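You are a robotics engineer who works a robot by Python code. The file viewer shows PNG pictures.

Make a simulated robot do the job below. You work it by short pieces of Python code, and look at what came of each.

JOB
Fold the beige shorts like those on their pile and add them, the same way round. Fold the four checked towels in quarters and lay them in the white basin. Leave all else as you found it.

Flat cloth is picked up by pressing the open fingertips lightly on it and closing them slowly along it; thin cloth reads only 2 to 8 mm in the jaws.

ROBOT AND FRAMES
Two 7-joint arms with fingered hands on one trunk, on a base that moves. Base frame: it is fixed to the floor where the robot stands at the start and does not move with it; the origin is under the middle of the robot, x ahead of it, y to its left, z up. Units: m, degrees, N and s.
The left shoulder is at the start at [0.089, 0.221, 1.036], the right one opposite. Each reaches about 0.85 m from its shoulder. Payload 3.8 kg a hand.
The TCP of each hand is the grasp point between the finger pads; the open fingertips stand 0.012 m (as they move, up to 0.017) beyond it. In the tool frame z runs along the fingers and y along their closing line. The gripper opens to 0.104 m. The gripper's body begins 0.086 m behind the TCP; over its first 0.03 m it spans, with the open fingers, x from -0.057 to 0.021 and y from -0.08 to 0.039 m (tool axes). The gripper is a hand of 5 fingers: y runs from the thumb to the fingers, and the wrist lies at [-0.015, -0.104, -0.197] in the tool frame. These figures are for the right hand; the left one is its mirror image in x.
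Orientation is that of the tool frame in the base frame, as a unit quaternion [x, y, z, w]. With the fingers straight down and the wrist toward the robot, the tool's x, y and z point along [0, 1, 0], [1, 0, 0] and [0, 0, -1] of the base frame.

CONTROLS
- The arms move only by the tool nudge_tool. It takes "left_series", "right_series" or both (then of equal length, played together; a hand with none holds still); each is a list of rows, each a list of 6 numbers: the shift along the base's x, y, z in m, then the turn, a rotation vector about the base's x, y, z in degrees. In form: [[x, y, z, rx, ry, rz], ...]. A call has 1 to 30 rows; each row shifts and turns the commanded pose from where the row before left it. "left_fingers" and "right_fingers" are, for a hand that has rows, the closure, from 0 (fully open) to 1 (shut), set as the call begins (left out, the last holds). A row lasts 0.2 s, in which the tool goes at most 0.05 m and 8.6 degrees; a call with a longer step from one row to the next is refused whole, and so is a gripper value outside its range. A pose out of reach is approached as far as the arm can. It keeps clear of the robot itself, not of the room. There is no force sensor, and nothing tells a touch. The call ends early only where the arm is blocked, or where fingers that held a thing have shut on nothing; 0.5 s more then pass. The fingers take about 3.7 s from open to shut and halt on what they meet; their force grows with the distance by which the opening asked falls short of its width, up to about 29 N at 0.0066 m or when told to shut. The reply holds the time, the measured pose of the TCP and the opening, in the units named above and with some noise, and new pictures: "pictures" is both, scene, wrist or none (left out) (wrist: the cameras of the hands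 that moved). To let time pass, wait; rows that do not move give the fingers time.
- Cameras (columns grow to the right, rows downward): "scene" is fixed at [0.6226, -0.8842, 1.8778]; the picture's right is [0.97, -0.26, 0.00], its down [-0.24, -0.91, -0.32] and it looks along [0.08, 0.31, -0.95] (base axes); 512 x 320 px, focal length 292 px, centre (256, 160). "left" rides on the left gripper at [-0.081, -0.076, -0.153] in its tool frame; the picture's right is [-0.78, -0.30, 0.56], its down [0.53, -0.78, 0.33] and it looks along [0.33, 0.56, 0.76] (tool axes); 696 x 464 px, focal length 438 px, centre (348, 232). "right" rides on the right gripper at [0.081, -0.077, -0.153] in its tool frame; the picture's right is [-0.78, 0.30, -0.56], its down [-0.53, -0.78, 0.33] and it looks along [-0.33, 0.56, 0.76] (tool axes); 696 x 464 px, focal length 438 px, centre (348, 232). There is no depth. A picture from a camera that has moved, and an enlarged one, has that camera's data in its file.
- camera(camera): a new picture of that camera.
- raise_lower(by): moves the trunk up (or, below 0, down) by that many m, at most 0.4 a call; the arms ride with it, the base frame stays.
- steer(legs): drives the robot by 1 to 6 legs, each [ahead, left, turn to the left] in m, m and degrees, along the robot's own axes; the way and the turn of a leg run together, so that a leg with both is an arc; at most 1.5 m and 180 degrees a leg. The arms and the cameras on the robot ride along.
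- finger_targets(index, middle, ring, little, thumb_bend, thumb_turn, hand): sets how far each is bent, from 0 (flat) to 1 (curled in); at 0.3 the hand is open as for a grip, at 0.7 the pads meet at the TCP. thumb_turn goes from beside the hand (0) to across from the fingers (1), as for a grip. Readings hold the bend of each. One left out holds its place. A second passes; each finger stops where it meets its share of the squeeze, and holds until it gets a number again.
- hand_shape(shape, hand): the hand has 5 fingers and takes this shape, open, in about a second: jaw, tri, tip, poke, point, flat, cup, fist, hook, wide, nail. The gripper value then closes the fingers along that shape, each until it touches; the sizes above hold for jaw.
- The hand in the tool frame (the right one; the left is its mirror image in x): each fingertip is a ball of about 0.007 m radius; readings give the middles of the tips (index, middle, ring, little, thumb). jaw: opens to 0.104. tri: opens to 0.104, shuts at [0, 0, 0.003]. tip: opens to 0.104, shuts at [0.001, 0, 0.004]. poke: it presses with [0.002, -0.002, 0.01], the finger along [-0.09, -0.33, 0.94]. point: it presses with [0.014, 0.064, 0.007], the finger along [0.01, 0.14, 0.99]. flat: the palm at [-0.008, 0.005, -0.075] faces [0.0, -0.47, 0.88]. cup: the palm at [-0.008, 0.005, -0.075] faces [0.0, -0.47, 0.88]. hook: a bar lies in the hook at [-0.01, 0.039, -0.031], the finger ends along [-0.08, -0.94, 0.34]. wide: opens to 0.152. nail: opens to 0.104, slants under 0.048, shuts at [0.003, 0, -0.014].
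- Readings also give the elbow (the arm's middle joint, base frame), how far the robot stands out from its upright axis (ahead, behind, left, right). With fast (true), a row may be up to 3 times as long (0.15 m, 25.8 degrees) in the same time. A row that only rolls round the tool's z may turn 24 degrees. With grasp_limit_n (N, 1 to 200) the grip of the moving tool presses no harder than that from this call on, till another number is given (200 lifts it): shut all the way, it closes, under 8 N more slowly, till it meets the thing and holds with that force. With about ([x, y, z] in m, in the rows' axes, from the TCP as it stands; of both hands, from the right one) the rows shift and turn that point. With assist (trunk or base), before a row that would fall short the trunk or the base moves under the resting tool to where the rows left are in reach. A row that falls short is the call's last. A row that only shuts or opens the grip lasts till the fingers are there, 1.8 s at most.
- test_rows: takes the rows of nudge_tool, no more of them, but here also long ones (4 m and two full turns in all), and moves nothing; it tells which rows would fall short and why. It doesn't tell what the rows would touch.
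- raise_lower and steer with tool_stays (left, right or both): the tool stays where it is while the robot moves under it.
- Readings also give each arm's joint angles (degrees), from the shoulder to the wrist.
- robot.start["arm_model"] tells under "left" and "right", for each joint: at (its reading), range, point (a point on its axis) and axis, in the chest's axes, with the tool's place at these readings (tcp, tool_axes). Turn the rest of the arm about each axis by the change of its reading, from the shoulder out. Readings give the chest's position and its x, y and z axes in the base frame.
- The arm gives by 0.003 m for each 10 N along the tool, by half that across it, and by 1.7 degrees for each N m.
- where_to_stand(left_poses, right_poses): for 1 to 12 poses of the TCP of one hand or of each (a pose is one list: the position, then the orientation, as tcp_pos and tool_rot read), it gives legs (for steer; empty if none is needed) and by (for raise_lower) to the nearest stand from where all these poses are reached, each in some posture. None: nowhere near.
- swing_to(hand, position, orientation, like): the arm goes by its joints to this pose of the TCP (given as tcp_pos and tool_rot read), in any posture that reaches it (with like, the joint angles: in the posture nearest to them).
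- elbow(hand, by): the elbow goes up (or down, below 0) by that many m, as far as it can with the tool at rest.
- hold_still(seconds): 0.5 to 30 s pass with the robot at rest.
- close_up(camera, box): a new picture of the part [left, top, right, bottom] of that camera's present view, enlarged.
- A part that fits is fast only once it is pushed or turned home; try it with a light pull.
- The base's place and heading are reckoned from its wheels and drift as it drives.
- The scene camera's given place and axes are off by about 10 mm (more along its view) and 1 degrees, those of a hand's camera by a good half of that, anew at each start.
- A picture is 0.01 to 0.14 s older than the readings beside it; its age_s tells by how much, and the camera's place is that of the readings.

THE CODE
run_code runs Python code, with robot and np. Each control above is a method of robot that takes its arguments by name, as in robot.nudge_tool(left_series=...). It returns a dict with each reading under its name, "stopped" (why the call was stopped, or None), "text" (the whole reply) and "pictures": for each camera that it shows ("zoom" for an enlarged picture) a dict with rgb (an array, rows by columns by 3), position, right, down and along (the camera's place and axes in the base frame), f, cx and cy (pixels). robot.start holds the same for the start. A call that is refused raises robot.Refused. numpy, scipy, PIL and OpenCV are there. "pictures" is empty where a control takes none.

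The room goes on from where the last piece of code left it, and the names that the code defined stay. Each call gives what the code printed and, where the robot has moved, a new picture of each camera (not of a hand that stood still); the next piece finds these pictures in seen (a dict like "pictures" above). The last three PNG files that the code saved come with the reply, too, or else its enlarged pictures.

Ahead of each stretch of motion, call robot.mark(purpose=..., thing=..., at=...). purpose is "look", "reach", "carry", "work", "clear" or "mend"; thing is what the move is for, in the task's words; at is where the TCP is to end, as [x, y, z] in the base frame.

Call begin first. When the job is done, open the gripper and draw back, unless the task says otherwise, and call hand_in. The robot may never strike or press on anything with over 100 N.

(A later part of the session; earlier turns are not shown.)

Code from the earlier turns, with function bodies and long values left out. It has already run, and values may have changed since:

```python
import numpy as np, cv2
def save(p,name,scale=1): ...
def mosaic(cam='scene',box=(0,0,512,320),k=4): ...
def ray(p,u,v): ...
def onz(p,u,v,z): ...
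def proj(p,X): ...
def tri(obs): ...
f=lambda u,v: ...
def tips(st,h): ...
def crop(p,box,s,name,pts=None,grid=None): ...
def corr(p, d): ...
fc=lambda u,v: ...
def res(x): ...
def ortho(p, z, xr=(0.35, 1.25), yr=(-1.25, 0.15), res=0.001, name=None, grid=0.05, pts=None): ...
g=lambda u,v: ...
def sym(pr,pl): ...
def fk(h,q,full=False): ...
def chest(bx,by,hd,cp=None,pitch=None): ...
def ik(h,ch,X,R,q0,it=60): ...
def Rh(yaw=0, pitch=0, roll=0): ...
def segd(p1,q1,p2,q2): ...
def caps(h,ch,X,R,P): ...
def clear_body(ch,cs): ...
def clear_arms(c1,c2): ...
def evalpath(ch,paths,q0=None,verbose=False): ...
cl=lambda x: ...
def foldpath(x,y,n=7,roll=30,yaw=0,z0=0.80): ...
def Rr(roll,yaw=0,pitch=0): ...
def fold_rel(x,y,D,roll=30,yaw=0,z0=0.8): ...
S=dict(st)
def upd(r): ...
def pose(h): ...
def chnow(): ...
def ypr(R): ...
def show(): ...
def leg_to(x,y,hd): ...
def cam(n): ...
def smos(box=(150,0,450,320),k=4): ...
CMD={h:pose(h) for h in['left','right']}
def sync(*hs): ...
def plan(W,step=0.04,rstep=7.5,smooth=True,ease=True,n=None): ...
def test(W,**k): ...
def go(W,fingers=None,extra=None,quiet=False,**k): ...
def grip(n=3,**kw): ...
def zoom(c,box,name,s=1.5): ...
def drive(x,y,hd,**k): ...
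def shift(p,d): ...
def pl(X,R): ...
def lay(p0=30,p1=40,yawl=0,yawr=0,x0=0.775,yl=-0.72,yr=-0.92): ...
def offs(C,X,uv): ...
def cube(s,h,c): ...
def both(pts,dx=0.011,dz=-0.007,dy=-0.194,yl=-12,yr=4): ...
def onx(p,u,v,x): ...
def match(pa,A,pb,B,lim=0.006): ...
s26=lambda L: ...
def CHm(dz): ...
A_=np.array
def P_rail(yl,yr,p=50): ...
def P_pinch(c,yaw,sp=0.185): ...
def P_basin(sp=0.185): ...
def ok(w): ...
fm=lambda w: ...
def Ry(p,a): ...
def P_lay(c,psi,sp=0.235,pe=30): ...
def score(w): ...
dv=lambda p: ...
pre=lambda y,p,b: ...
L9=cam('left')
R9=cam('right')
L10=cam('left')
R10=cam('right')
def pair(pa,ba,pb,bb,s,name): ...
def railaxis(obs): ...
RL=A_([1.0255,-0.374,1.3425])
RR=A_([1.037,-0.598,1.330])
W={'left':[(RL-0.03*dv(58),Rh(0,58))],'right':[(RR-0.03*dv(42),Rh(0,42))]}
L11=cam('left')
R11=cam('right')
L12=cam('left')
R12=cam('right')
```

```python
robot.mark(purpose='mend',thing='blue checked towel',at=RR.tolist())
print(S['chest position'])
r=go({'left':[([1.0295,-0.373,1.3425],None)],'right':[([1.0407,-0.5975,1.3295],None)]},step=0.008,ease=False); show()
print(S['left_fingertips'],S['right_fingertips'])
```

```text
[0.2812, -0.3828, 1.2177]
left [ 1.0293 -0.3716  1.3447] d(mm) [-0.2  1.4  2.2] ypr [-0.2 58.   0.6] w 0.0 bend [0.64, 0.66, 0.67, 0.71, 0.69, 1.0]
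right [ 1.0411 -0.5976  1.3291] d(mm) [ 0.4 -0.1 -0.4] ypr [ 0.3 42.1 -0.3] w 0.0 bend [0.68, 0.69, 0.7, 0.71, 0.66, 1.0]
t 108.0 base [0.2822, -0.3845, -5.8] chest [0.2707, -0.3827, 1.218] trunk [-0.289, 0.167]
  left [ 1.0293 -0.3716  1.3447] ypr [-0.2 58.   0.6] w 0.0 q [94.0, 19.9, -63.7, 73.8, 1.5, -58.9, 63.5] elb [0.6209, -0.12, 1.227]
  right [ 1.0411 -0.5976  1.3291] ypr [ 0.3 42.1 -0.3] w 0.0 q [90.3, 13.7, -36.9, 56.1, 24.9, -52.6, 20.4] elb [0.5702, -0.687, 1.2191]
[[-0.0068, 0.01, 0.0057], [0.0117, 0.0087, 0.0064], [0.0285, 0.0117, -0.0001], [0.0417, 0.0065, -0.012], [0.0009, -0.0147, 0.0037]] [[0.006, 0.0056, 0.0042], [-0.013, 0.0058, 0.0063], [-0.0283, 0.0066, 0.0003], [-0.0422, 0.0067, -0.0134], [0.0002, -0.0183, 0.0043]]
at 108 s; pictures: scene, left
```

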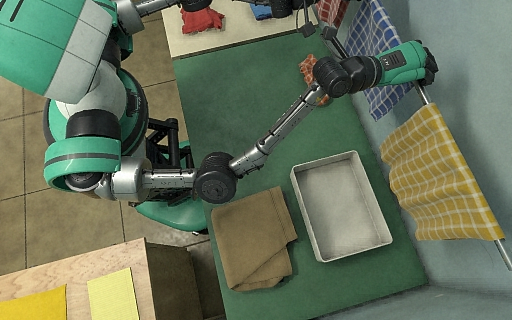

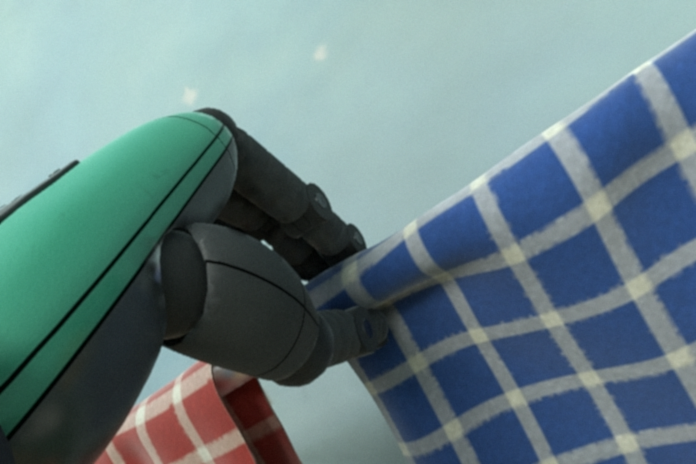

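```python
RL=A_([1.027,-0.373,1.344]);RR=A_([1.0378,-0.5975,1.3296])
r=grip(n=1,left=0.83,right=0.83)
print(S['left_fingertips'],S['right_fingertips'])
r=go({'left':[(RL-0.0068*dv(58),None)],'right':[(RR-0.0068*dv(42),None)]},step=0.003,ease=False)
L12=cam('left');R12=cam('right')
pair(L12,(250,180,490,420),R12,(200,180,440,420),3,'a.png')
```

```text
left [ 1.0287 -0.372   1.3432] d(mm) [-0.8  1.   0.7] w 0.0194 bend [0.63, 0.63, 0.63, 0.63, 0.63, 1.0] t 109.5
right [ 1.0407 -0.5966  1.3295] d(mm) [0.  0.9 0. ] w 0.0194 bend [0.64, 0.63, 0.63, 0.64, 0.62, 1.0] t 109.5
[[-0.0066, 0.0156, 0.0049], [0.0099, 0.0165, 0.0034], [0.0277, 0.0165, 0.0013], [0.0417, 0.0191, -0.0123], [0.0004, -0.0176, 0.003]] [[0.0065, 0.015, 0.004], [-0.0104, 0.0157, 0.0042], [-0.0281, 0.0169, -0.0002], [-0.043, 0.0182, -0.0127], [0.0003, -0.0178, 0.0034]]
left [ 1.0201 -0.3722  1.3495] d(mm) [-1.1  0.8  1.9] ypr [ 0.1 58.  -0.1] w 0.0192 bend [0.63, 0.63, 0.63, 0.63, 0.63, 1.0]
right [ 1.0314 -0.597   1.3349] d(mm) [-1.8  0.5  0.2] ypr [ 0.  42.2  0. ] w 0.0187 bend [0.64, 0.63, 0.63, 0.64, 0.62, 1.0]
at 112 s; pictures: scene, right, left, a.png
```

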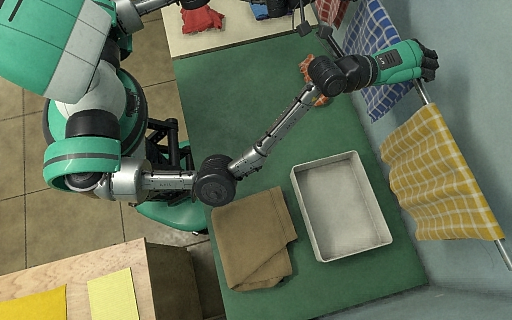

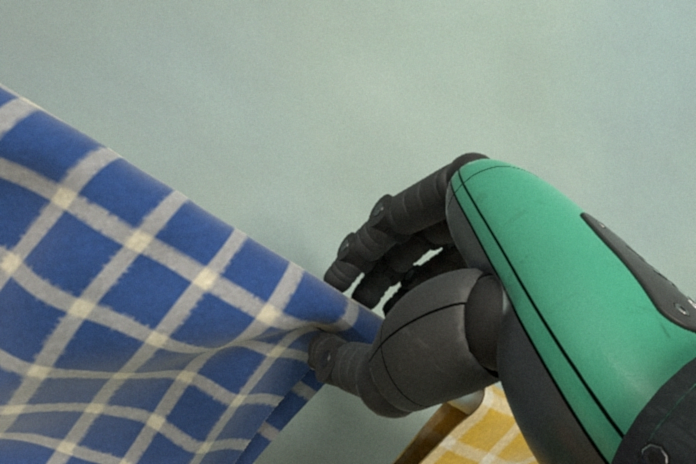

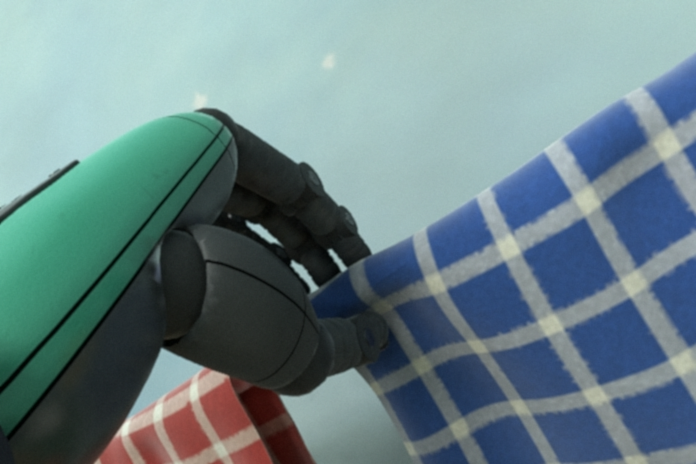

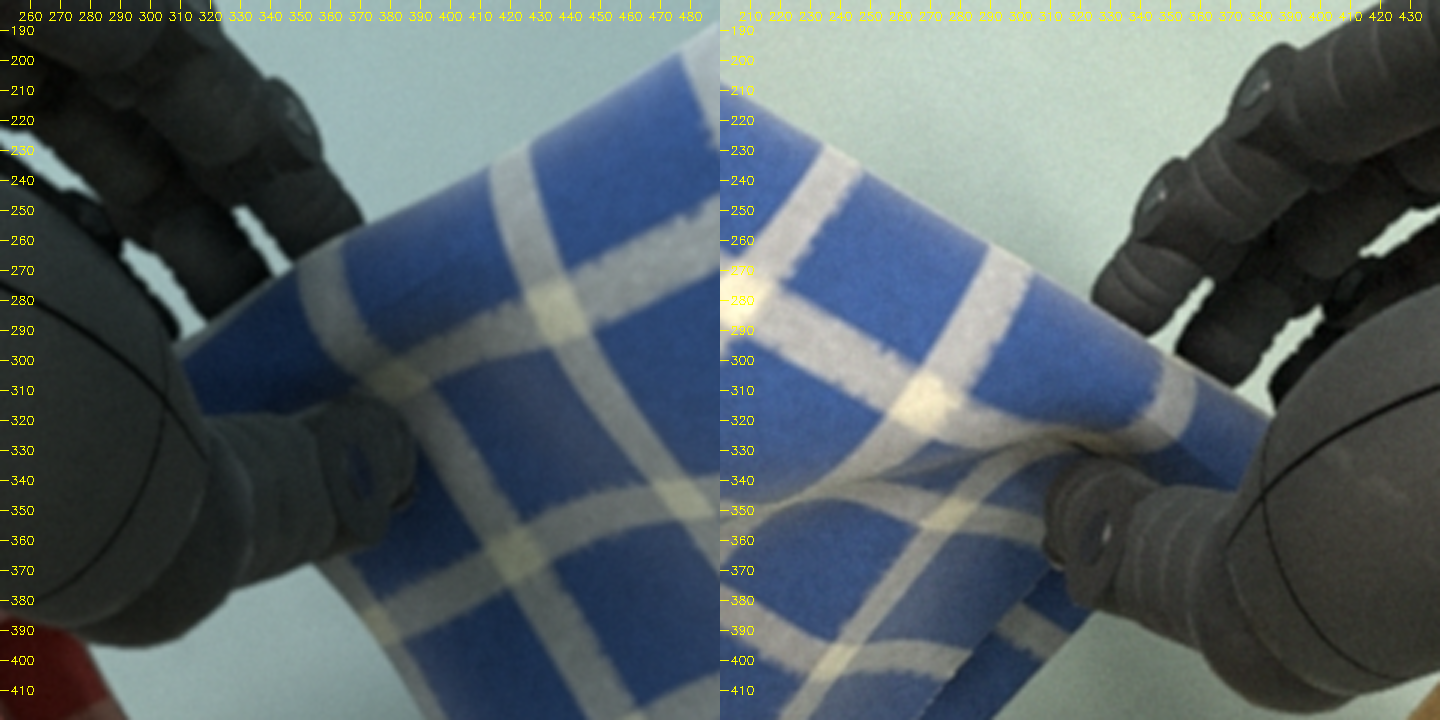

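```python
Zb2=zoom('scene',[345,70,425,130],'a.png',2.6)
zoom('scene',[395,30,465,110],'b.png',2.6);
```

```text
at 112 s; pictures: a.png, b.png
```

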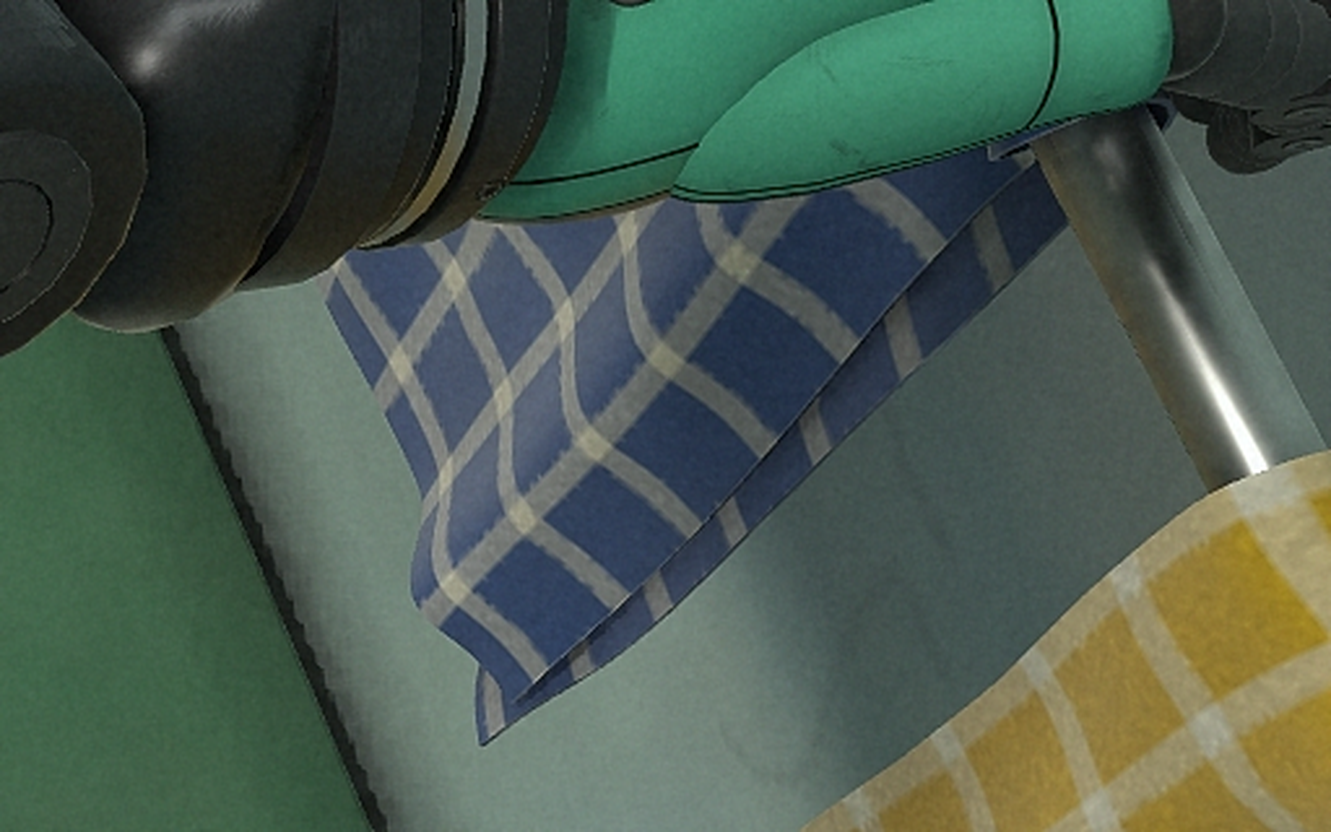

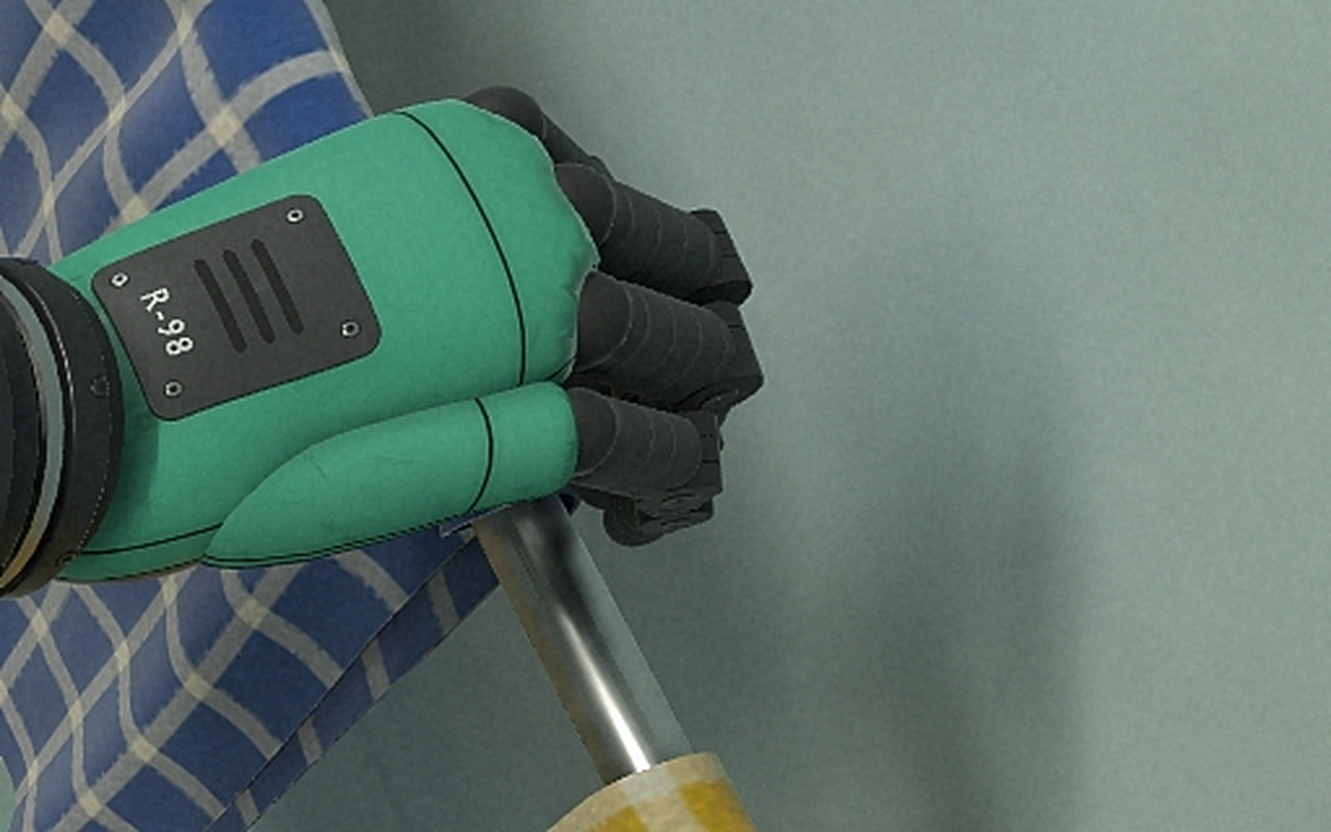

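```python
RL=A_([1.0267,-0.373,1.3436]);RR=A_([1.0347,-0.5975,1.3268])
yv=lambda p:A_([np.cos(np.radians(p)),0,np.sin(np.radians(p))])
def tcp_f(Rc,p,phi,rho,yf): return Rc+yv(p)*(rho*np.cos(np.radians(phi))-yf)+dv(p)*(rho*np.sin(np.radians(phi))-0.0045)
r=grip(n=1,left=0.76,right=0.76)
yf={h:S[h+'_fingertips'][0][1] for h in['left','right']}; print(yf)
seq=[(25,0.0175),(25,0.013),(10,0.013),(-6,0.013),(-22,0.013)]
W={'left':[(tcp_f(RL,58,a,b,yf['left']),None) for a,b in seq],'right':[(tcp_f(RR,42,a,b,yf['right']),None) for a,b in seq]}
r=go({h:W[h][:2] for h in W},step=0.005,ease=False,smooth=False)
r=go({h:W[h][2:] for h in W},step=0.004,ease=False)
Zb2=zoom('scene',[345,70,425,130],'b.png',2)
L12=cam('left');R12=cam('right')
pair(L12,(250,180,490,420),R12,(200,180,440,420),3,'a.png')
```

```text
left [ 1.02   -0.3725  1.3494] d(mm) [-1.2  0.5  1.8] w 0.0264 bend [0.61, 0.61, 0.6, 0.61, 0.6, 1.0] t 113.4
right [ 1.0313 -0.5972  1.336 ] d(mm) [-1.9  0.3  1.3] w 0.0259 bend [0.61, 0.6, 0.6, 0.61, 0.6, 1.0] t 113.4
{'left': 0.019, 'right': 0.0188}
left [ 1.0243 -0.372   1.338 ] d(mm) [0.6 1.  1. ] ypr [ 0.2 57.9 -0. ] w 0.0269 bend [0.6, 0.59, 0.6, 0.61, 0.59, 1.0]
right [ 1.0309 -0.5966  1.3215] d(mm) [0.8 0.9 0.1] ypr [ 0.1 42.2 -0.1] w 0.025 bend [0.6, 0.59, 0.59, 0.61, 0.61, 1.0]
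left [ 1.0126 -0.372   1.3461] d(mm) [-2.5  1.   3.4] ypr [ 0.1 58.1  0.1] w 0.0223 bend [0.61, 0.6, 0.63, 0.66, 0.62, 1.0]
right [ 1.0218 -0.5963  1.3331] d(mm) [-1.6  1.2  3.9] ypr [ 0.2 42.5 -0.1] w 0.0252 bend [0.6, 0.59, 0.62, 0.61, 0.61, 1.0]
at 119 s; pictures: scene, right, left, b.png, a.png
```

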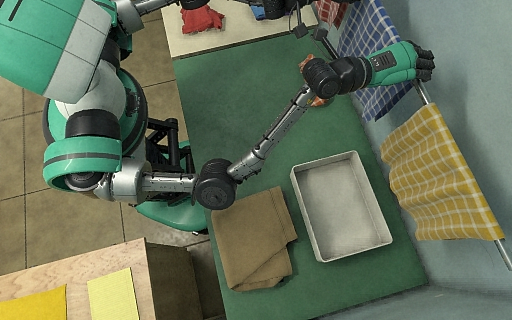

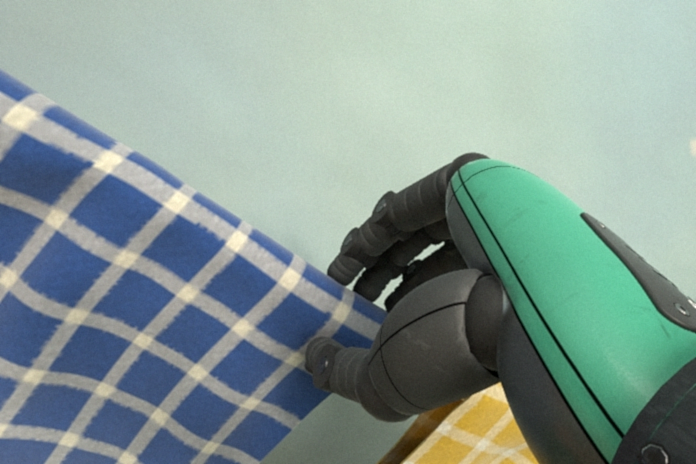

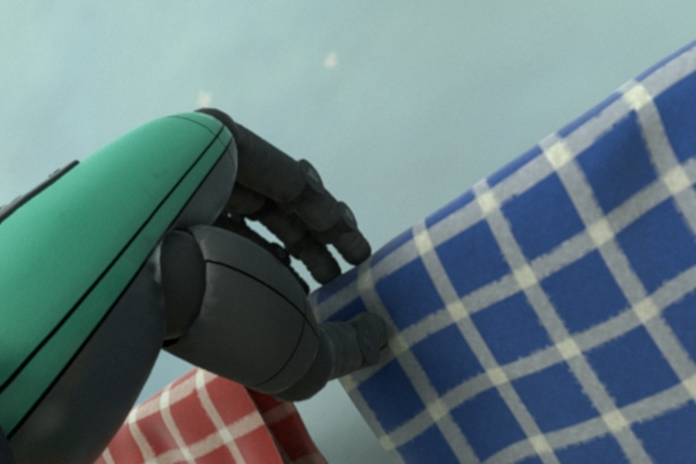

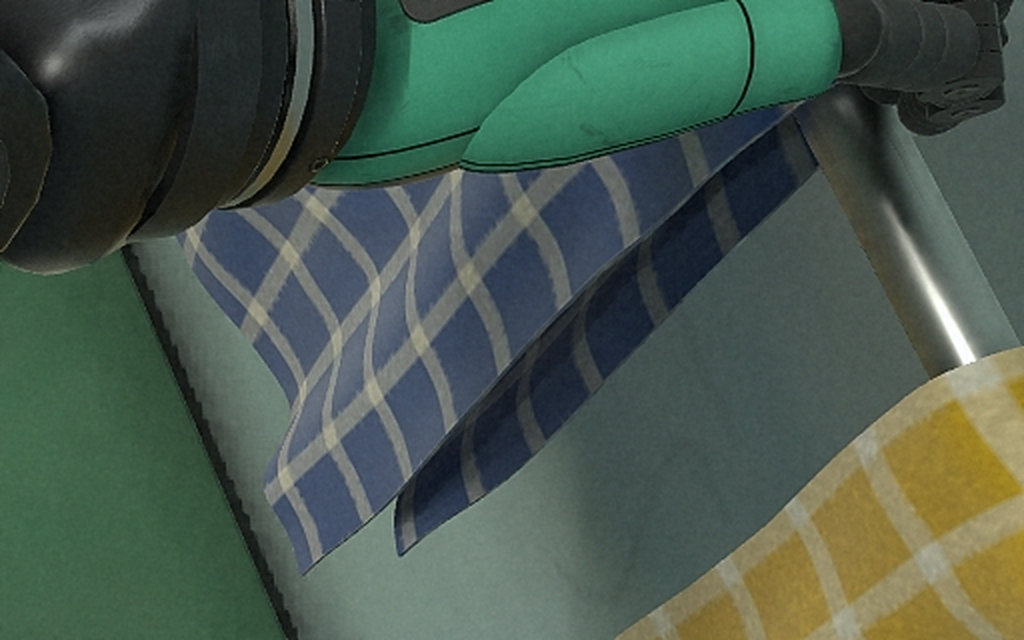

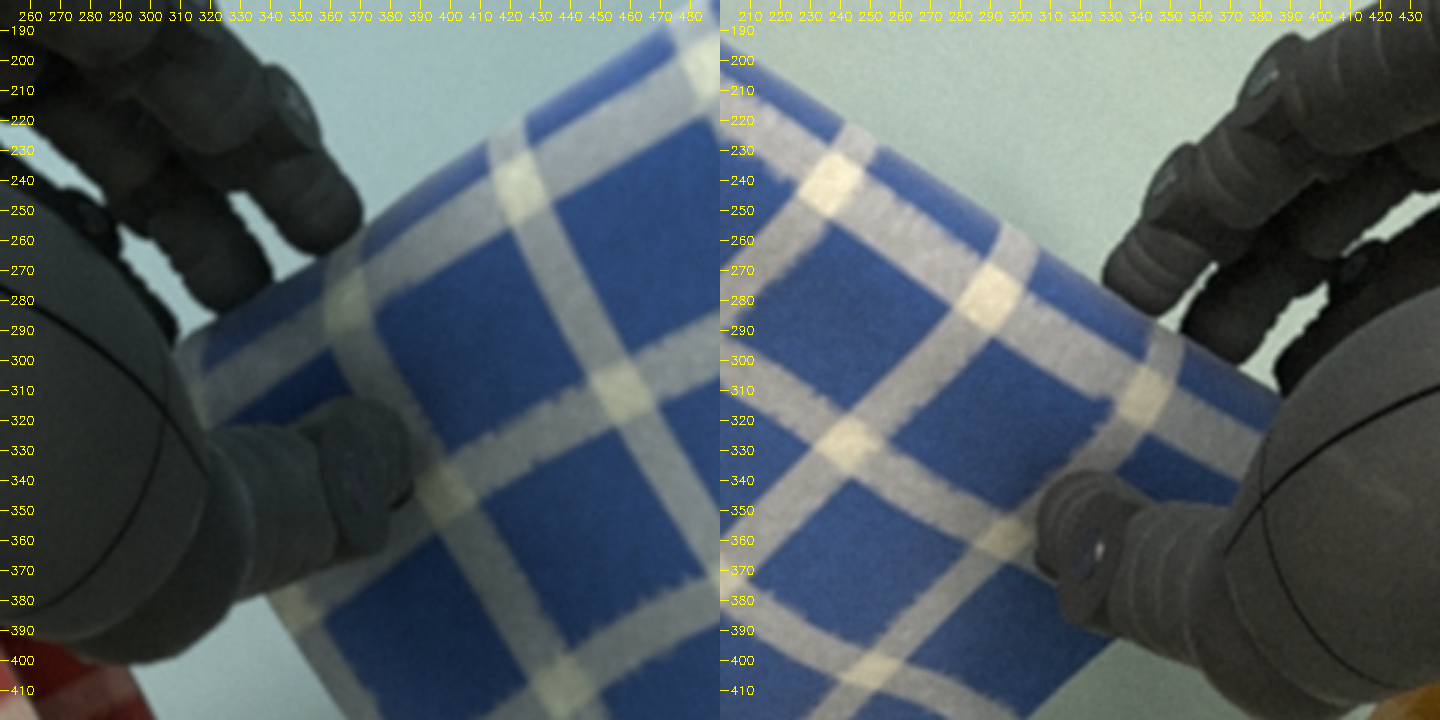

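```python
print(S['chest position'])
r=go({'left':[(RL-0.0085*dv(58),None)],'right':[(RR-0.0085*dv(42),None)]},step=0.004,ease=False)
r=grip(n=1,left=1,right=1,grasp_limit_n=8)
def tipinfo():
    for h,Rc,p in(('left',RL,58),('right',RR,42)):
        T=tips(S,h)-Rc; d=(pose(h)[0]-CMD[h][0])
        print(h,'tips y,z mm',[(round(t@yv(p)*1e3,1),round(t@dv(p)*1e3,1)) for t in T[[0,1,2,4]]],'defl y,z',round(d@yv(p)*1e3,1),round(d@dv(p)*1e3,1))
tipinfo()
L12=cam('left');R12=cam('right')
pair(L12,(250,180,490,420),R12,(200,180,440,420),3,'a.png')
```

```text
[0.2691, -0.3821, 1.2184]
left [ 1.0183 -0.3725  1.3494] d(mm) [-1.2  0.5  1.3] ypr [ 0.1 58.   0.1] w 0.0216 bend [0.62, 0.62, 0.63, 0.65, 0.62, 1.0]
right [ 1.0288 -0.5969  1.334 ] d(mm) [-0.2  0.6  0.9] ypr [ 0.1 42.1 -0. ] w 0.024 bend [0.61, 0.63, 0.61, 0.61, 0.61, 1.0]
left [ 1.0116 -0.3725  1.3544] d(mm) [-7.9  0.5  6.3] w 0.0031 bend [0.7, 0.68, 0.71, 0.71, 0.69, 1.0] t 122.2
right [ 1.0216 -0.5967  1.3411] d(mm) [-7.4  0.8  8. ] w 0.0065 bend [0.66, 0.65, 0.7, 0.71, 0.68, 1.0] t 122.2
left tips y,z mm [(np.float64(8.0), np.float64(-14.5)), (np.float64(11.5), np.float64(-14.4)), (np.float64(4.5), np.float64(-18.5)), (np.float64(-7.0), np.float64(-16.3))] defl y,z 1.2 -10.0
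right tips y,z mm [(np.float64(10.5), np.float64(-15.0)), (np.float64(11.8), np.float64(-13.8)), (np.float64(7.1), np.float64(-19.7)), (np.float64(-9.8), np.float64(-17.1))] defl y,z -0.2 -10.9
at 124 s; pictures: scene, right, left, a.png
```

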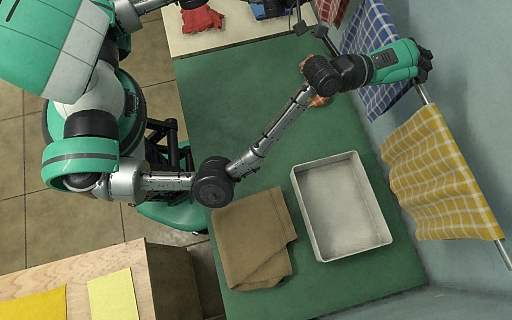

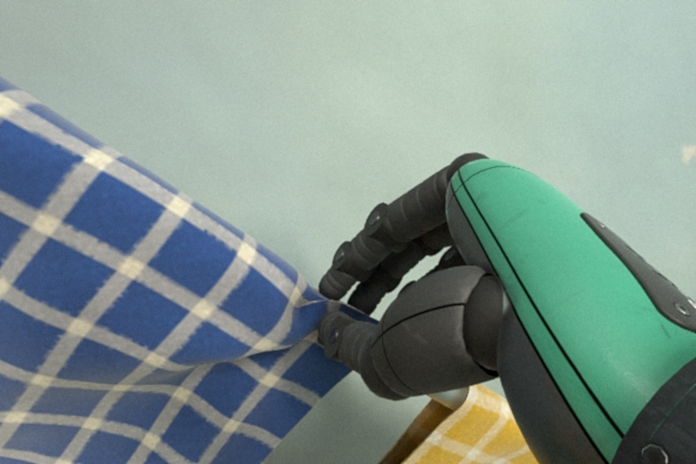

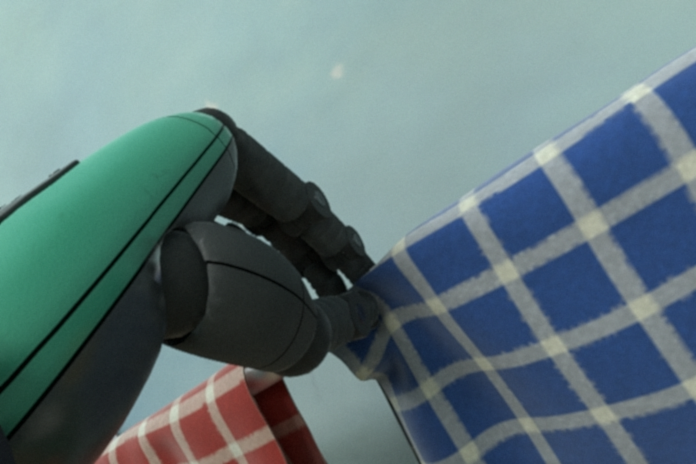

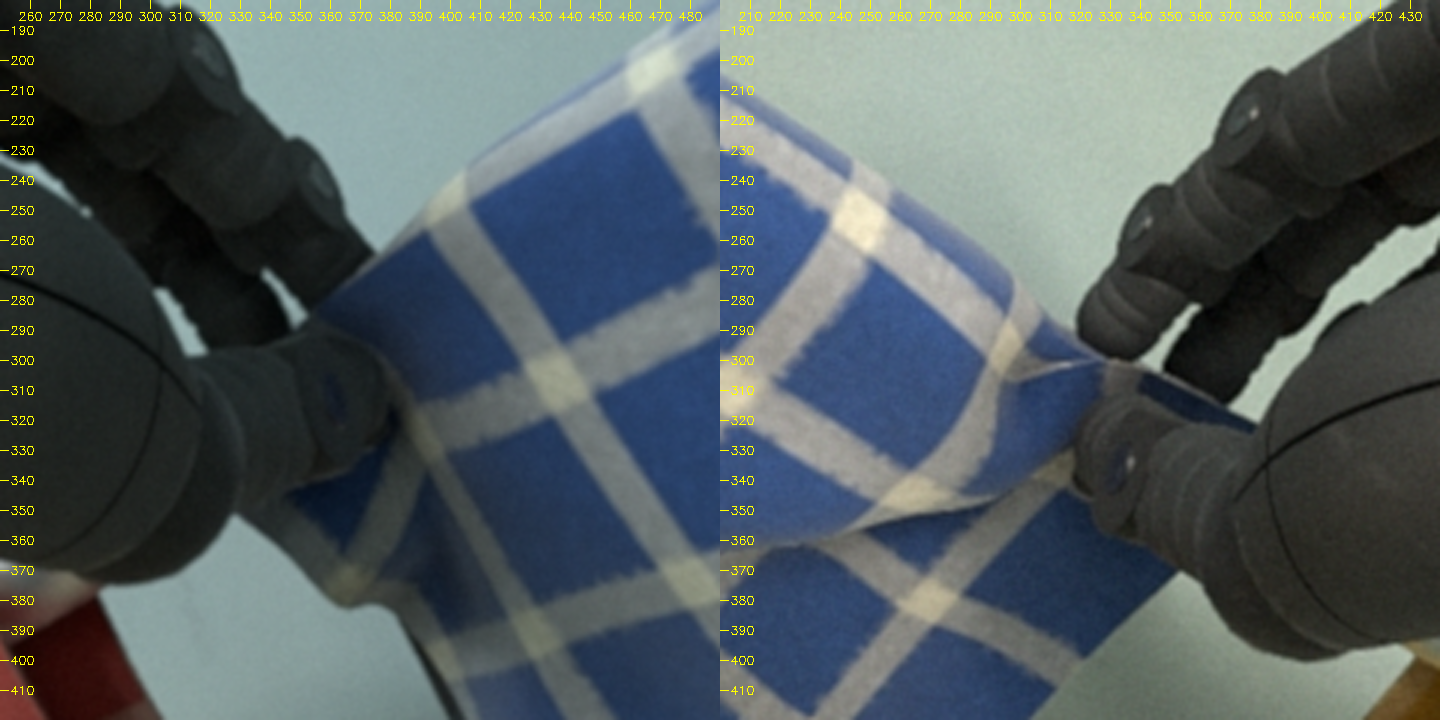

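```python
robot.mark(purpose='work',thing='blue checked towel',at=(RR-0.05*dv(42)).tolist())
r=go({'left':[(RL-0.025*dv(58),None)],'right':[(RR-0.026*dv(42),None)]},step=0.0025,ease=False,fingers={'left':1,'right':1},extra={'grasp_limit_n':200})
tipinfo()
L12=cam('left');R12=cam('right')
pair(L12,(250,180,490,420),R12,(200,180,440,420),3,'a.png')
```

```text
left [ 1.0039 -0.3725  1.3576] d(mm) [-1.6  0.5  0.8] ypr [ 0.1 58.   0.1] w 0.0005 bend [0.69, 0.7, 0.73, 0.71, 0.71, 1.0]
right [ 1.0166 -0.5965  1.3471] d(mm) [-0.7  1.   1. ] ypr [ 0.1 42.2  0.1] w 0.0024 bend [0.67, 0.68, 0.72, 0.71, 0.7, 1.0]
left tips y,z mm [(np.float64(6.3), np.float64(-23.1)), (np.float64(6.8), np.float64(-24.0)), (np.float64(-1.1), np.float64(-29.5)), (np.float64(-3.9), np.float64(-25.5))] defl y,z -0.2 -1.8
right tips y,z mm [(np.float64(10.7), np.float64(-23.4)), (np.float64(10.5), np.float64(-22.9)), (np.float64(3.6), np.float64(-29.8)), (np.float64(-3.7), np.float64(-25.6))] defl y,z 0.1 -1.2
at 128 s; pictures: scene, right, left, a.png
```

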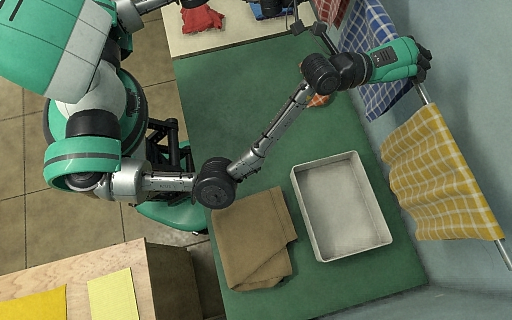

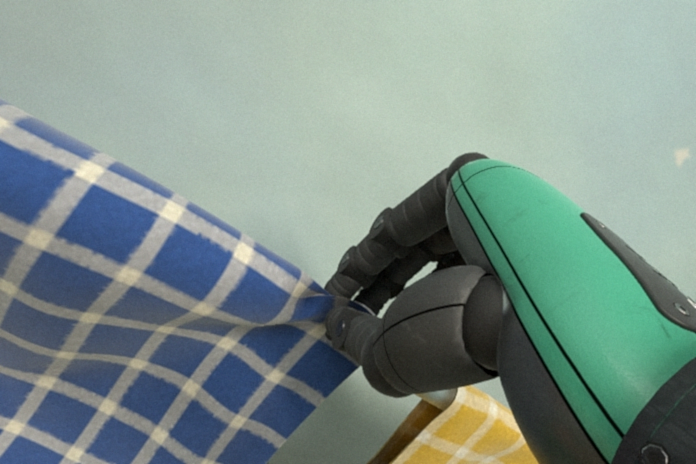

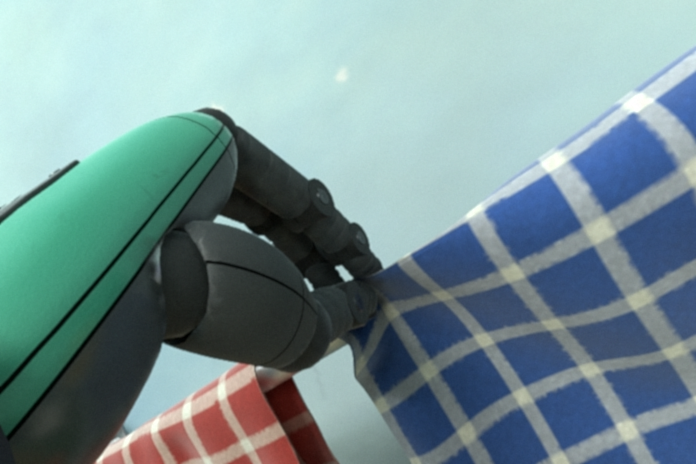

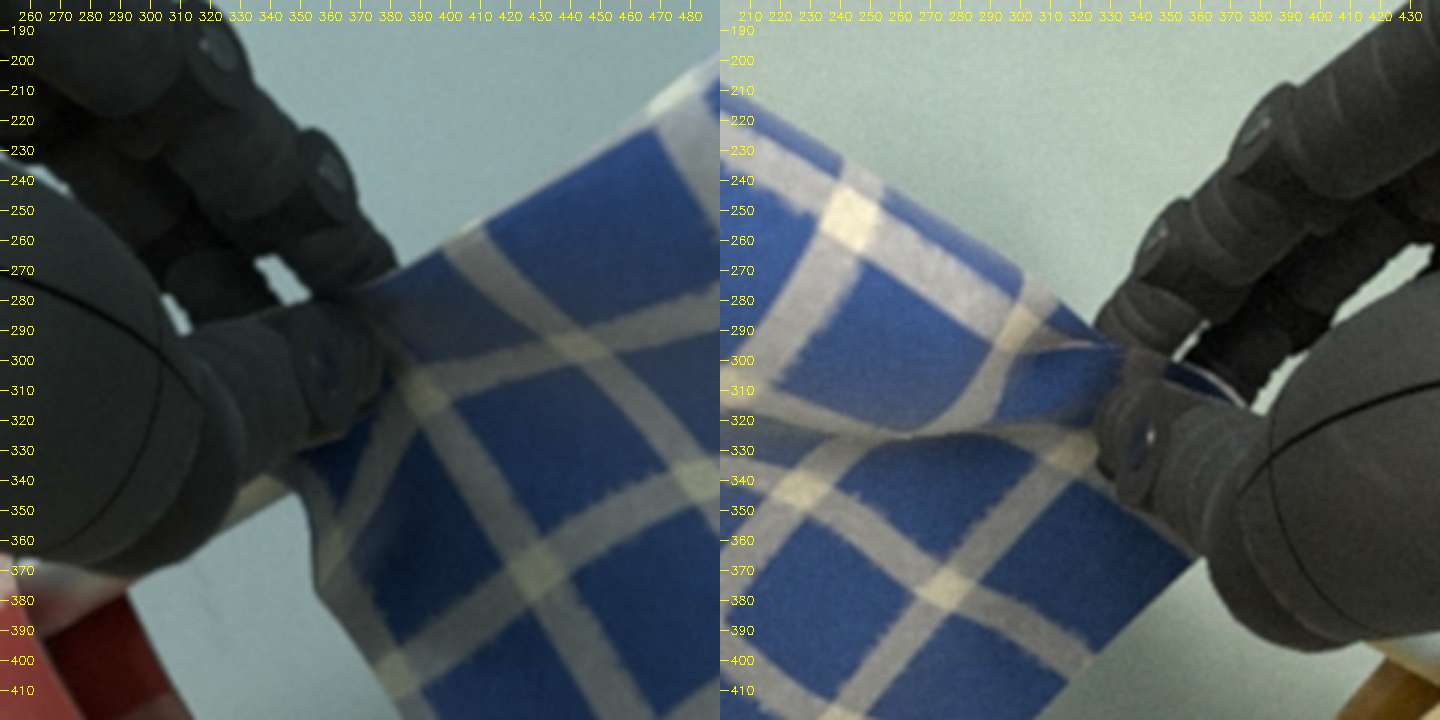

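```python
robot.mark(purpose='carry',thing='blue checked towel',at=[0.82,-0.6,1.39])
r=go({'left':[([0.985,-0.371,1.392],Rh(0,52))],'right':[([0.99,-0.599,1.38],Rh(0,42))]},step=0.012)
print(S['left_fingertips'],S['right_fingertips'])
zoom('scene',[330,0,470,140],'b.png',2.2);
```

```text
left [ 0.9837 -0.3708  1.3923] d(mm) [-1.3  0.2  0.3] ypr [ 0.1 51.8 -0.2] w 0.0005 bend [0.69, 0.7, 0.73, 0.71, 0.71, 1.0]
right [ 0.9895 -0.5987  1.3812] d(mm) [-0.5  0.3  1.2] ypr [ 0.1 42.2  0.1] w 0.0024 bend [0.67, 0.68, 0.72, 0.71, 0.7, 1.0]
[[-0.0088, 0.0065, 0.0036], [0.0113, 0.007, 0.0028], [0.0267, -0.0009, -0.0027], [0.0416, 0.0044, -0.0117], [-0.0018, -0.0037, 0.0013]] [[0.004, 0.0096, 0.0036], [-0.0117, 0.0103, 0.0043], [-0.0264, 0.0035, -0.0026], [-0.0419, 0.0046, -0.0116], [-0.0021, -0.0038, 0.0016]]
at 131 s; pictures: scene, right, left, b.png
```

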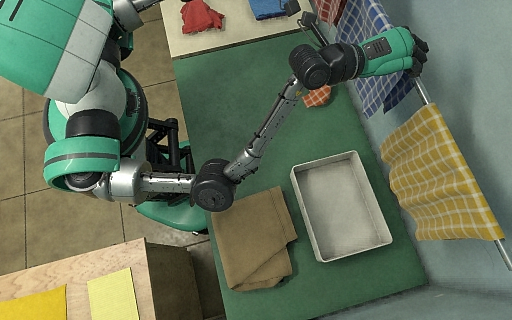

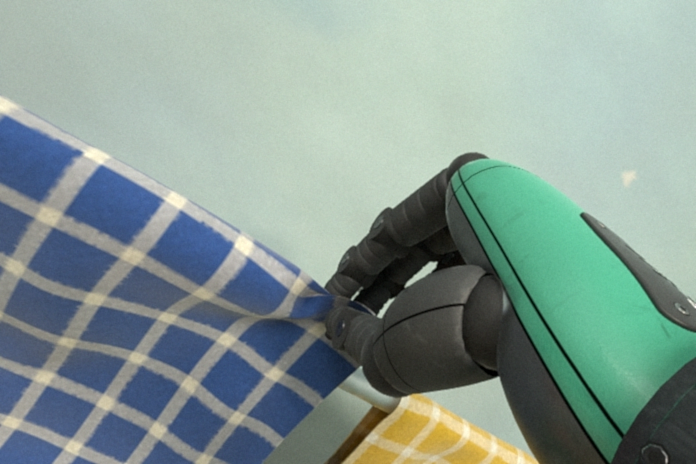

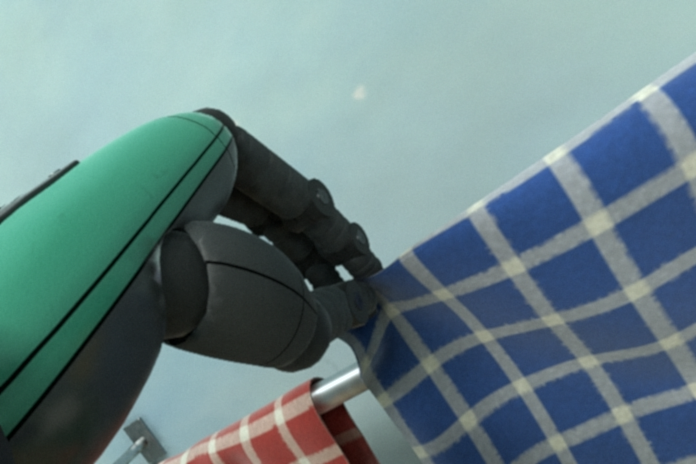

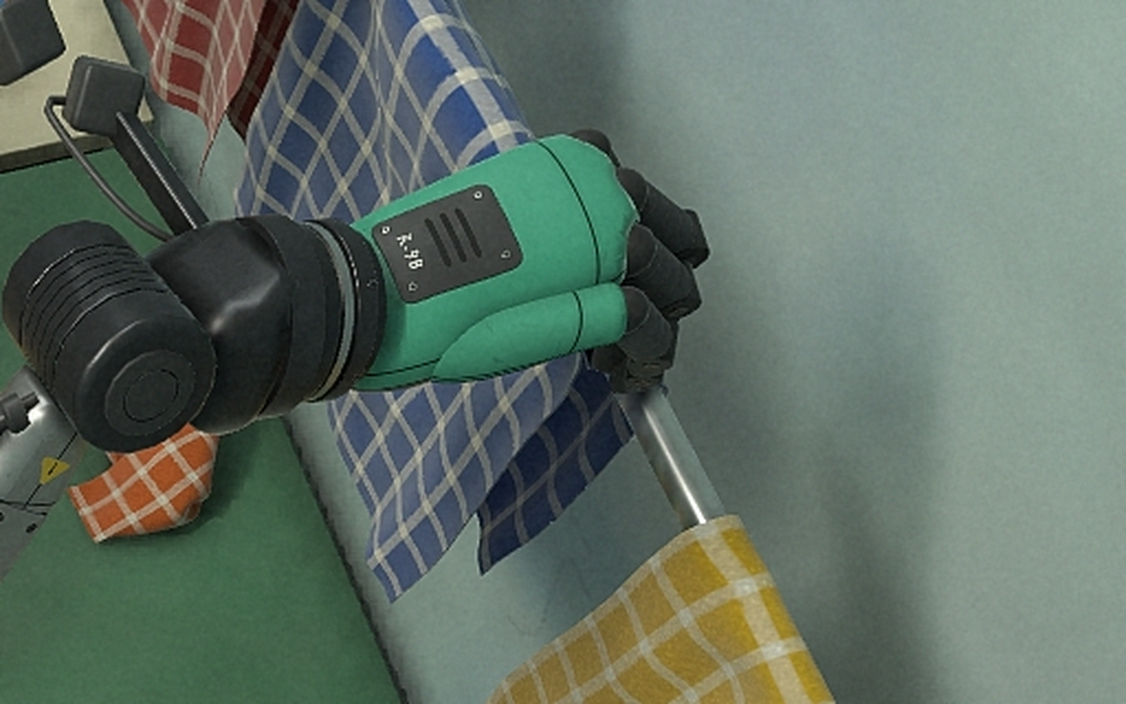

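```python
def P_lay(c,psi,sp=0.23,pe=35):
    u=A_([np.cos(np.radians(psi)),np.sin(np.radians(psi)),0]); n=A_([-u[1],u[0],0]); c=A_([c[0],c[1],0])
    return {h:[(c+0.15*u+s*sp/2*n+[0,0,1.04],Rh(psi,38)),(c+0.02*u+s*sp/2*n+[0,0,0.92],Rh(psi,36)),(c-0.105*u+s*sp/2*n+[0,0,0.815],Rh(psi,pe)),(c-0.125*u+s*sp/2*n+[0,0,0.85],Rh(psi,pe-12))] for h,s in(('left',1),('right',-1))}
for dz in [0,0.06]:
  for psi in [0,10,20]:
    for d in [0.6,0.64,0.68]:
      for lat in [0,0.06]:
        w=evalpath(chest(0,0,0,*CHm(dz)),P_lay((d,lat),psi)); 
        if w['err']<0.003: print('lay',dz,psi,d,lat,fm(w))
for dz in [0,0.06]:
  for yw in [-40,-50,-60]:
    for d in [0.52,0.56]:
      for lat in [-0.06,0,0.06]:
        w=evalpath(chest(0,0,0,*CHm(dz)),P_pinch((d,lat),yw)); 
        if w['err']<0.003: print('pinch',dz,yw,d,lat,fm(w))
```

```text
lay 0 0 0.64 0 err 0.000 body 0.127 arms 0.024 elb 79.661 zmin 0.917 lim 4.552
lay 0 0 0.64 0.06 err 0.000 body 0.108 arms 0.024 elb 75.018 zmin 0.898 lim 1.735
lay 0 0 0.68 0 err 0.000 body 0.163 arms 0.024 elb 65.697 zmin 0.917 lim 12.410
lay 0 0 0.68 0.06 err 0.000 body 0.146 arms 0.024 elb 60.316 zmin 0.900 lim 9.867
lay 0 10 0.64 0 err 0.000 body 0.093 arms 0.024 elb 72.348 zmin 0.898 lim 6.039
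lay 0 10 0.64 0.06 err 0.002 body 0.116 arms 0.024 elb 67.637 zmin 0.915 lim 1.000
lay 0 10 0.68 0 err 0.000 body 0.130 arms 0.024 elb 56.337 zmin 0.901 lim 13.279
lay 0 10 0.68 0.06 err 0.000 body 0.149 arms 0.024 elb 50.348 zmin 0.914 lim 8.444
lay 0 20 0.68 0.06 err 0.000 body 0.123 arms 0.024 elb 35.184 zmin 0.904 lim 5.858
lay 0.06 0 0.6 0 err 0.000 body 0.125 arms 0.024 elb 87.711 zmin 0.917 lim 5.179
lay 0.06 0 0.6 0.06 err 0.000 body 0.105 arms 0.024 elb 83.294 zmin 0.917 lim 2.392
lay 0.06 0 0.64 0 err 0.000 body 0.161 arms 0.024 elb 75.123 zmin 0.917 lim 12.485
lay 0.06 0 0.64 0.06 err 0.000 body 0.143 arms 0.024 elb 70.301 zmin 0.917 lim 9.948
lay 0.06 0 0.68 0 err 0.000 body 0.195 arms 0.024 elb 59.738 zmin 0.917 lim 20.308
lay 0.06 0 0.68 0.06 err 0.000 body 0.178 arms 0.024 elb 53.831 zmin 0.917 lim 17.952
lay 0.06 10 0.6 0 err 0.000 body 0.090 arms 0.024 elb 81.050 zmin 0.907 lim 6.891
lay 0.06 10 0.6 0.06 err 0.000 body 0.111 arms 0.024 elb 76.691 zmin 0.917 lim 1.639
lay 0.06 10 0.64 0 err 0.000 body 0.128 arms 0.024 elb 67.134 zmin 0.917 lim 13.575
lay 0.06 10 0.64 0.06 err 0.000 body 0.147 arms 0.024 elb 62.121 zmin 0.917 lim 8.760
lay 0.06 10 0.68 0 err 0.000 body 0.164 arms 0.024 elb 48.843 zmin 0.917 lim 20.873
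lay 0.06 10 0.68 0.06 err 0.000 body 0.183 arms 0.024 elb 41.687 zmin 0.917 lim 16.379
lay 0.06 20 0.6 0 err 0.000 body 0.066 arms 0.024 elb 73.103 zmin 0.833 lim 8.613
lay 0.06 20 0.6 0.06 err 0.000 body 0.083 arms 0.024 elb 68.563 zmin 0.883 lim 5.144
lay 0.06 20 0.64 0 err 0.000 body 0.106 arms 0.024 elb 57.059 zmin 0.862 lim 8.838
lay 0.06 20 0.64 0.06 err 0.000 body 0.121 arms 0.024 elb 51.328 zmin 0.909 lim 11.179
lay 0.06 20 0.68 0 err 0.000 body 0.142 arms 0.024 elb 31.581 zmin 0.891 lim 11.381
lay 0.06 20 0.68 0.06 err 0.001 body 0.157 arms 0.024 elb 11.173 zmin 0.917 lim 9.173
pinch 0 -40 0.52 -0.06 err 0.000 body 0.052 arms 0.018 elb 96.521 zmin 0.967 lim 7.269
pinch 0 -40 0.52 0 err 0.000 body 0.041 arms 0.018 elb 99.653 zmin 0.969 lim 10.403
pinch 0 -40 0.52 0.06 err 0.000 body 0.038 arms 0.018 elb 100.646 zmin 0.974 lim 11.920
pinch 0 -40 0.56 -0.06 err 0.000 body 0.089 arms 0.018 elb 85.437 zmin 0.967 lim 9.671
pinch 0 -40 0.56 0 err 0.000 body 0.079 arms 0.018 elb 88.660 zmin 0.968 lim 11.251
pinch 0 -40 0.56 0.06 err 0.000 body 0.072 arms 0.018 elb 89.675 zmin 0.970 lim 12.506
pinch 0 -50 0.52 -0.06 err 0.000 body 0.044 arms 0.018 elb 88.555 zmin 0.963 lim 6.995
pinch 0 -50 0.52 0 err 0.000 body 0.037 arms 0.018 elb 91.883 zmin 0.965 lim 9.256
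pinch 0 -50 0.52 0.06 err 0.000 body 0.031 arms 0.018 elb 93.029 zmin 0.968 lim 10.217
pinch 0 -50 0.56 -0.06 err 0.000 body 0.082 arms 0.018 elb 76.333 zmin 0.964 lim 7.744
pinch 0 -50 0.56 0 err 0.000 body 0.072 arms 0.018 elb 79.881 zmin 0.964 lim 9.706
pinch 0 -50 0.56 0.06 err 0.000 body 0.062 arms 0.018 elb 81.091 zmin 0.965 lim 10.600
pinch 0 -60 0.52 -0.06 err 0.000 body 0.044 arms 0.018 elb 79.778 zmin 0.960 lim 6.643
pinch 0 -60 0.52 0 err 0.000 body 0.034 arms 0.018 elb 83.573 zmin 0.960 lim 8.269
pinch 0 -60 0.52 0.06 err 0.000 body 0.025 arms 0.018 elb 85.084 zmin 0.962 lim 8.173
pinch 0 -60 0.56 -0.06 err 0.000 body 0.078 arms 0.018 elb 65.900 zmin 0.964 lim 7.057
pinch 0 -60 0.56 0 err 0.000 body 0.065 arms 0.018 elb 70.168 zmin 0.962 lim 8.504
pinch 0 -60 0.56 0.06 err 0.000 body 0.052 arms 0.018 elb 71.838 zmin 0.962 lim 8.444
pinch 0.06 -40 0.52 -0.06 err 0.000 body 0.096 arms 0.018 elb 87.291 zmin 0.987 lim 6.635
pinch 0.06 -40 0.52 0 err 0.000 body 0.087 arms 0.018 elb 90.490 zmin 0.987 lim 8.734
pinch 0.06 -40 0.52 0.06 err 0.000 body 0.086 arms 0.018 elb 91.499 zmin 0.987 lim 11.176
pinch 0.06 -40 0.56 -0.06 err 0.000 body 0.134 arms 0.018 elb 75.137 zmin 0.987 lim 9.388
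pinch 0.06 -40 0.56 0 err 0.000 body 0.125 arms 0.018 elb 78.564 zmin 0.987 lim 8.852
pinch 0.06 -40 0.56 0.06 err 0.000 body 0.121 arms 0.018 elb 79.634 zmin 0.987 lim 10.590
pinch 0.06 -50 0.52 -0.06 err 0.000 body 0.090 arms 0.018 elb 78.619 zmin 0.987 lim 6.943
pinch 0.06 -50 0.52 0 err 0.000 body 0.084 arms 0.018 elb 82.111 zmin 0.987 lim 10.123
pinch 0.06 -50 0.52 0.06 err 0.000 body 0.080 arms 0.018 elb 83.305 zmin 0.987 lim 11.523
pinch 0.06 -50 0.56 -0.06 err 0.000 body 0.128 arms 0.018 elb 64.727 zmin 0.987 lim 6.818
pinch 0.06 -50 0.56 0 err 0.000 body 0.120 arms 0.018 elb 68.682 zmin 0.987 lim 9.415
pinch 0.06 -50 0.56 0.06 err 0.000 body 0.112 arms 0.018 elb 70.013 zmin 0.987 lim 10.685
pinch 0.06 -60 0.52 -0.06 err 0.000 body 0.091 arms 0.018 elb 68.767 zmin 0.987 lim 8.757
pinch 0.06 -60 0.52 0 err 0.000 body 0.083 arms 0.018 elb 72.908 zmin 0.987 lim 10.902
pinch 0.06 -60 0.52 0.06 err 0.000 body 0.075 arms 0.018 elb 74.536 zmin 0.987 lim 10.907
pinch 0.06 -60 0.56 -0.06 err 0.000 body 0.126 arms 0.018 elb 51.940 zmin 0.987 lim 8.053
pinch 0.06 -60 0.56 0 err 0.000 body 0.114 arms 0.018 elb 57.137 zmin 0.987 lim 9.912
pinch 0.06 -60 0.56 0.06 err 0.000 body 0.102 arms 0.018 elb 59.110 zmin 0.987 lim 9.903
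at 131 s; pictures: none, as the robot has not moved
```

```python
out=[]
for dz in [0.04,0.07]:
  ch=chest(0,0,0,*CHm(dz))
  for psi in [15,20,25,30]:
    for d in [0.57,0.59,0.61]:
      for lat in [0,0.03,0.06,0.09]:
        w2=evalpath(ch,P_pinch((d,lat),psi-90))
        if w2['err']>0.002: continue
        w=evalpath(ch,P_lay((d,lat),psi,pe=32)); out.append((min(score(w),score(w2)),dz,psi,d,lat,fm(w),fm(w2)))
out.sort(reverse=True)
for o in out[:8]: print(round(o[0],2),o[1:])
```

```text
0.32 (0.07, 25, 0.59, 0.09, 'err 0.000 body 0.084 arms 0.024 elb 63.086 zmin 0.890 lim 4.839', 'err 0.000 body 0.114 arms 0.018 elb 27.072 zmin 0.987 lim 6.743')
0.28 (0.07, 25, 0.59, 0.06, 'err 0.000 body 0.075 arms 0.024 elb 66.506 zmin 0.854 lim 5.725', 'err 0.000 body 0.123 arms 0.018 elb 26.957 zmin 0.987 lim 7.947')
0.27 (0.07, 30, 0.61, 0.09, 'err 0.000 body 0.094 arms 0.024 elb 47.954 zmin 0.857 lim 3.985', 'err 0.001 body 0.133 arms 0.018 elb 10.946 zmin 0.987 lim 7.402')
0.23 (0.07, 20, 0.57, 0.03, 'err 0.000 body 0.057 arms 0.024 elb 80.203 zmin 0.851 lim 5.658', 'err 0.000 body 0.113 arms 0.018 elb 32.960 zmin 0.987 lim 8.493')
0.19 (0.07, 15, 0.57, 0.03, 'err 0.000 body 0.068 arms 0.024 elb 83.917 zmin 0.898 lim 2.873', 'err 0.001 body 0.108 arms 0.015 elb 10.955 zmin 0.987 lim 7.325')
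0.14 (0.07, 20, 0.57, 0.06, 'err 0.000 body 0.066 arms 0.024 elb 77.799 zmin 0.885 lim 2.136', 'err 0.000 body 0.105 arms 0.018 elb 34.744 zmin 0.987 lim 7.386')
0.12 (0.07, 25, 0.57, 0.09, 'err 0.000 body 0.066 arms 0.024 elb 70.573 zmin 0.874 lim 1.780', 'err 0.000 body 0.104 arms 0.018 elb 44.027 zmin 0.987 lim 7.398')
0.09 (0.04, 15, 0.57, 0, 'err 0.000 body 0.045 arms 0.024 elb 88.254 zmin 0.845 lim 1.361', 'err 0.000 body 0.092 arms 0.018 elb 33.749 zmin 0.987 lim 7.926')
at 131 s; pictures: none, as the robot has not moved
```

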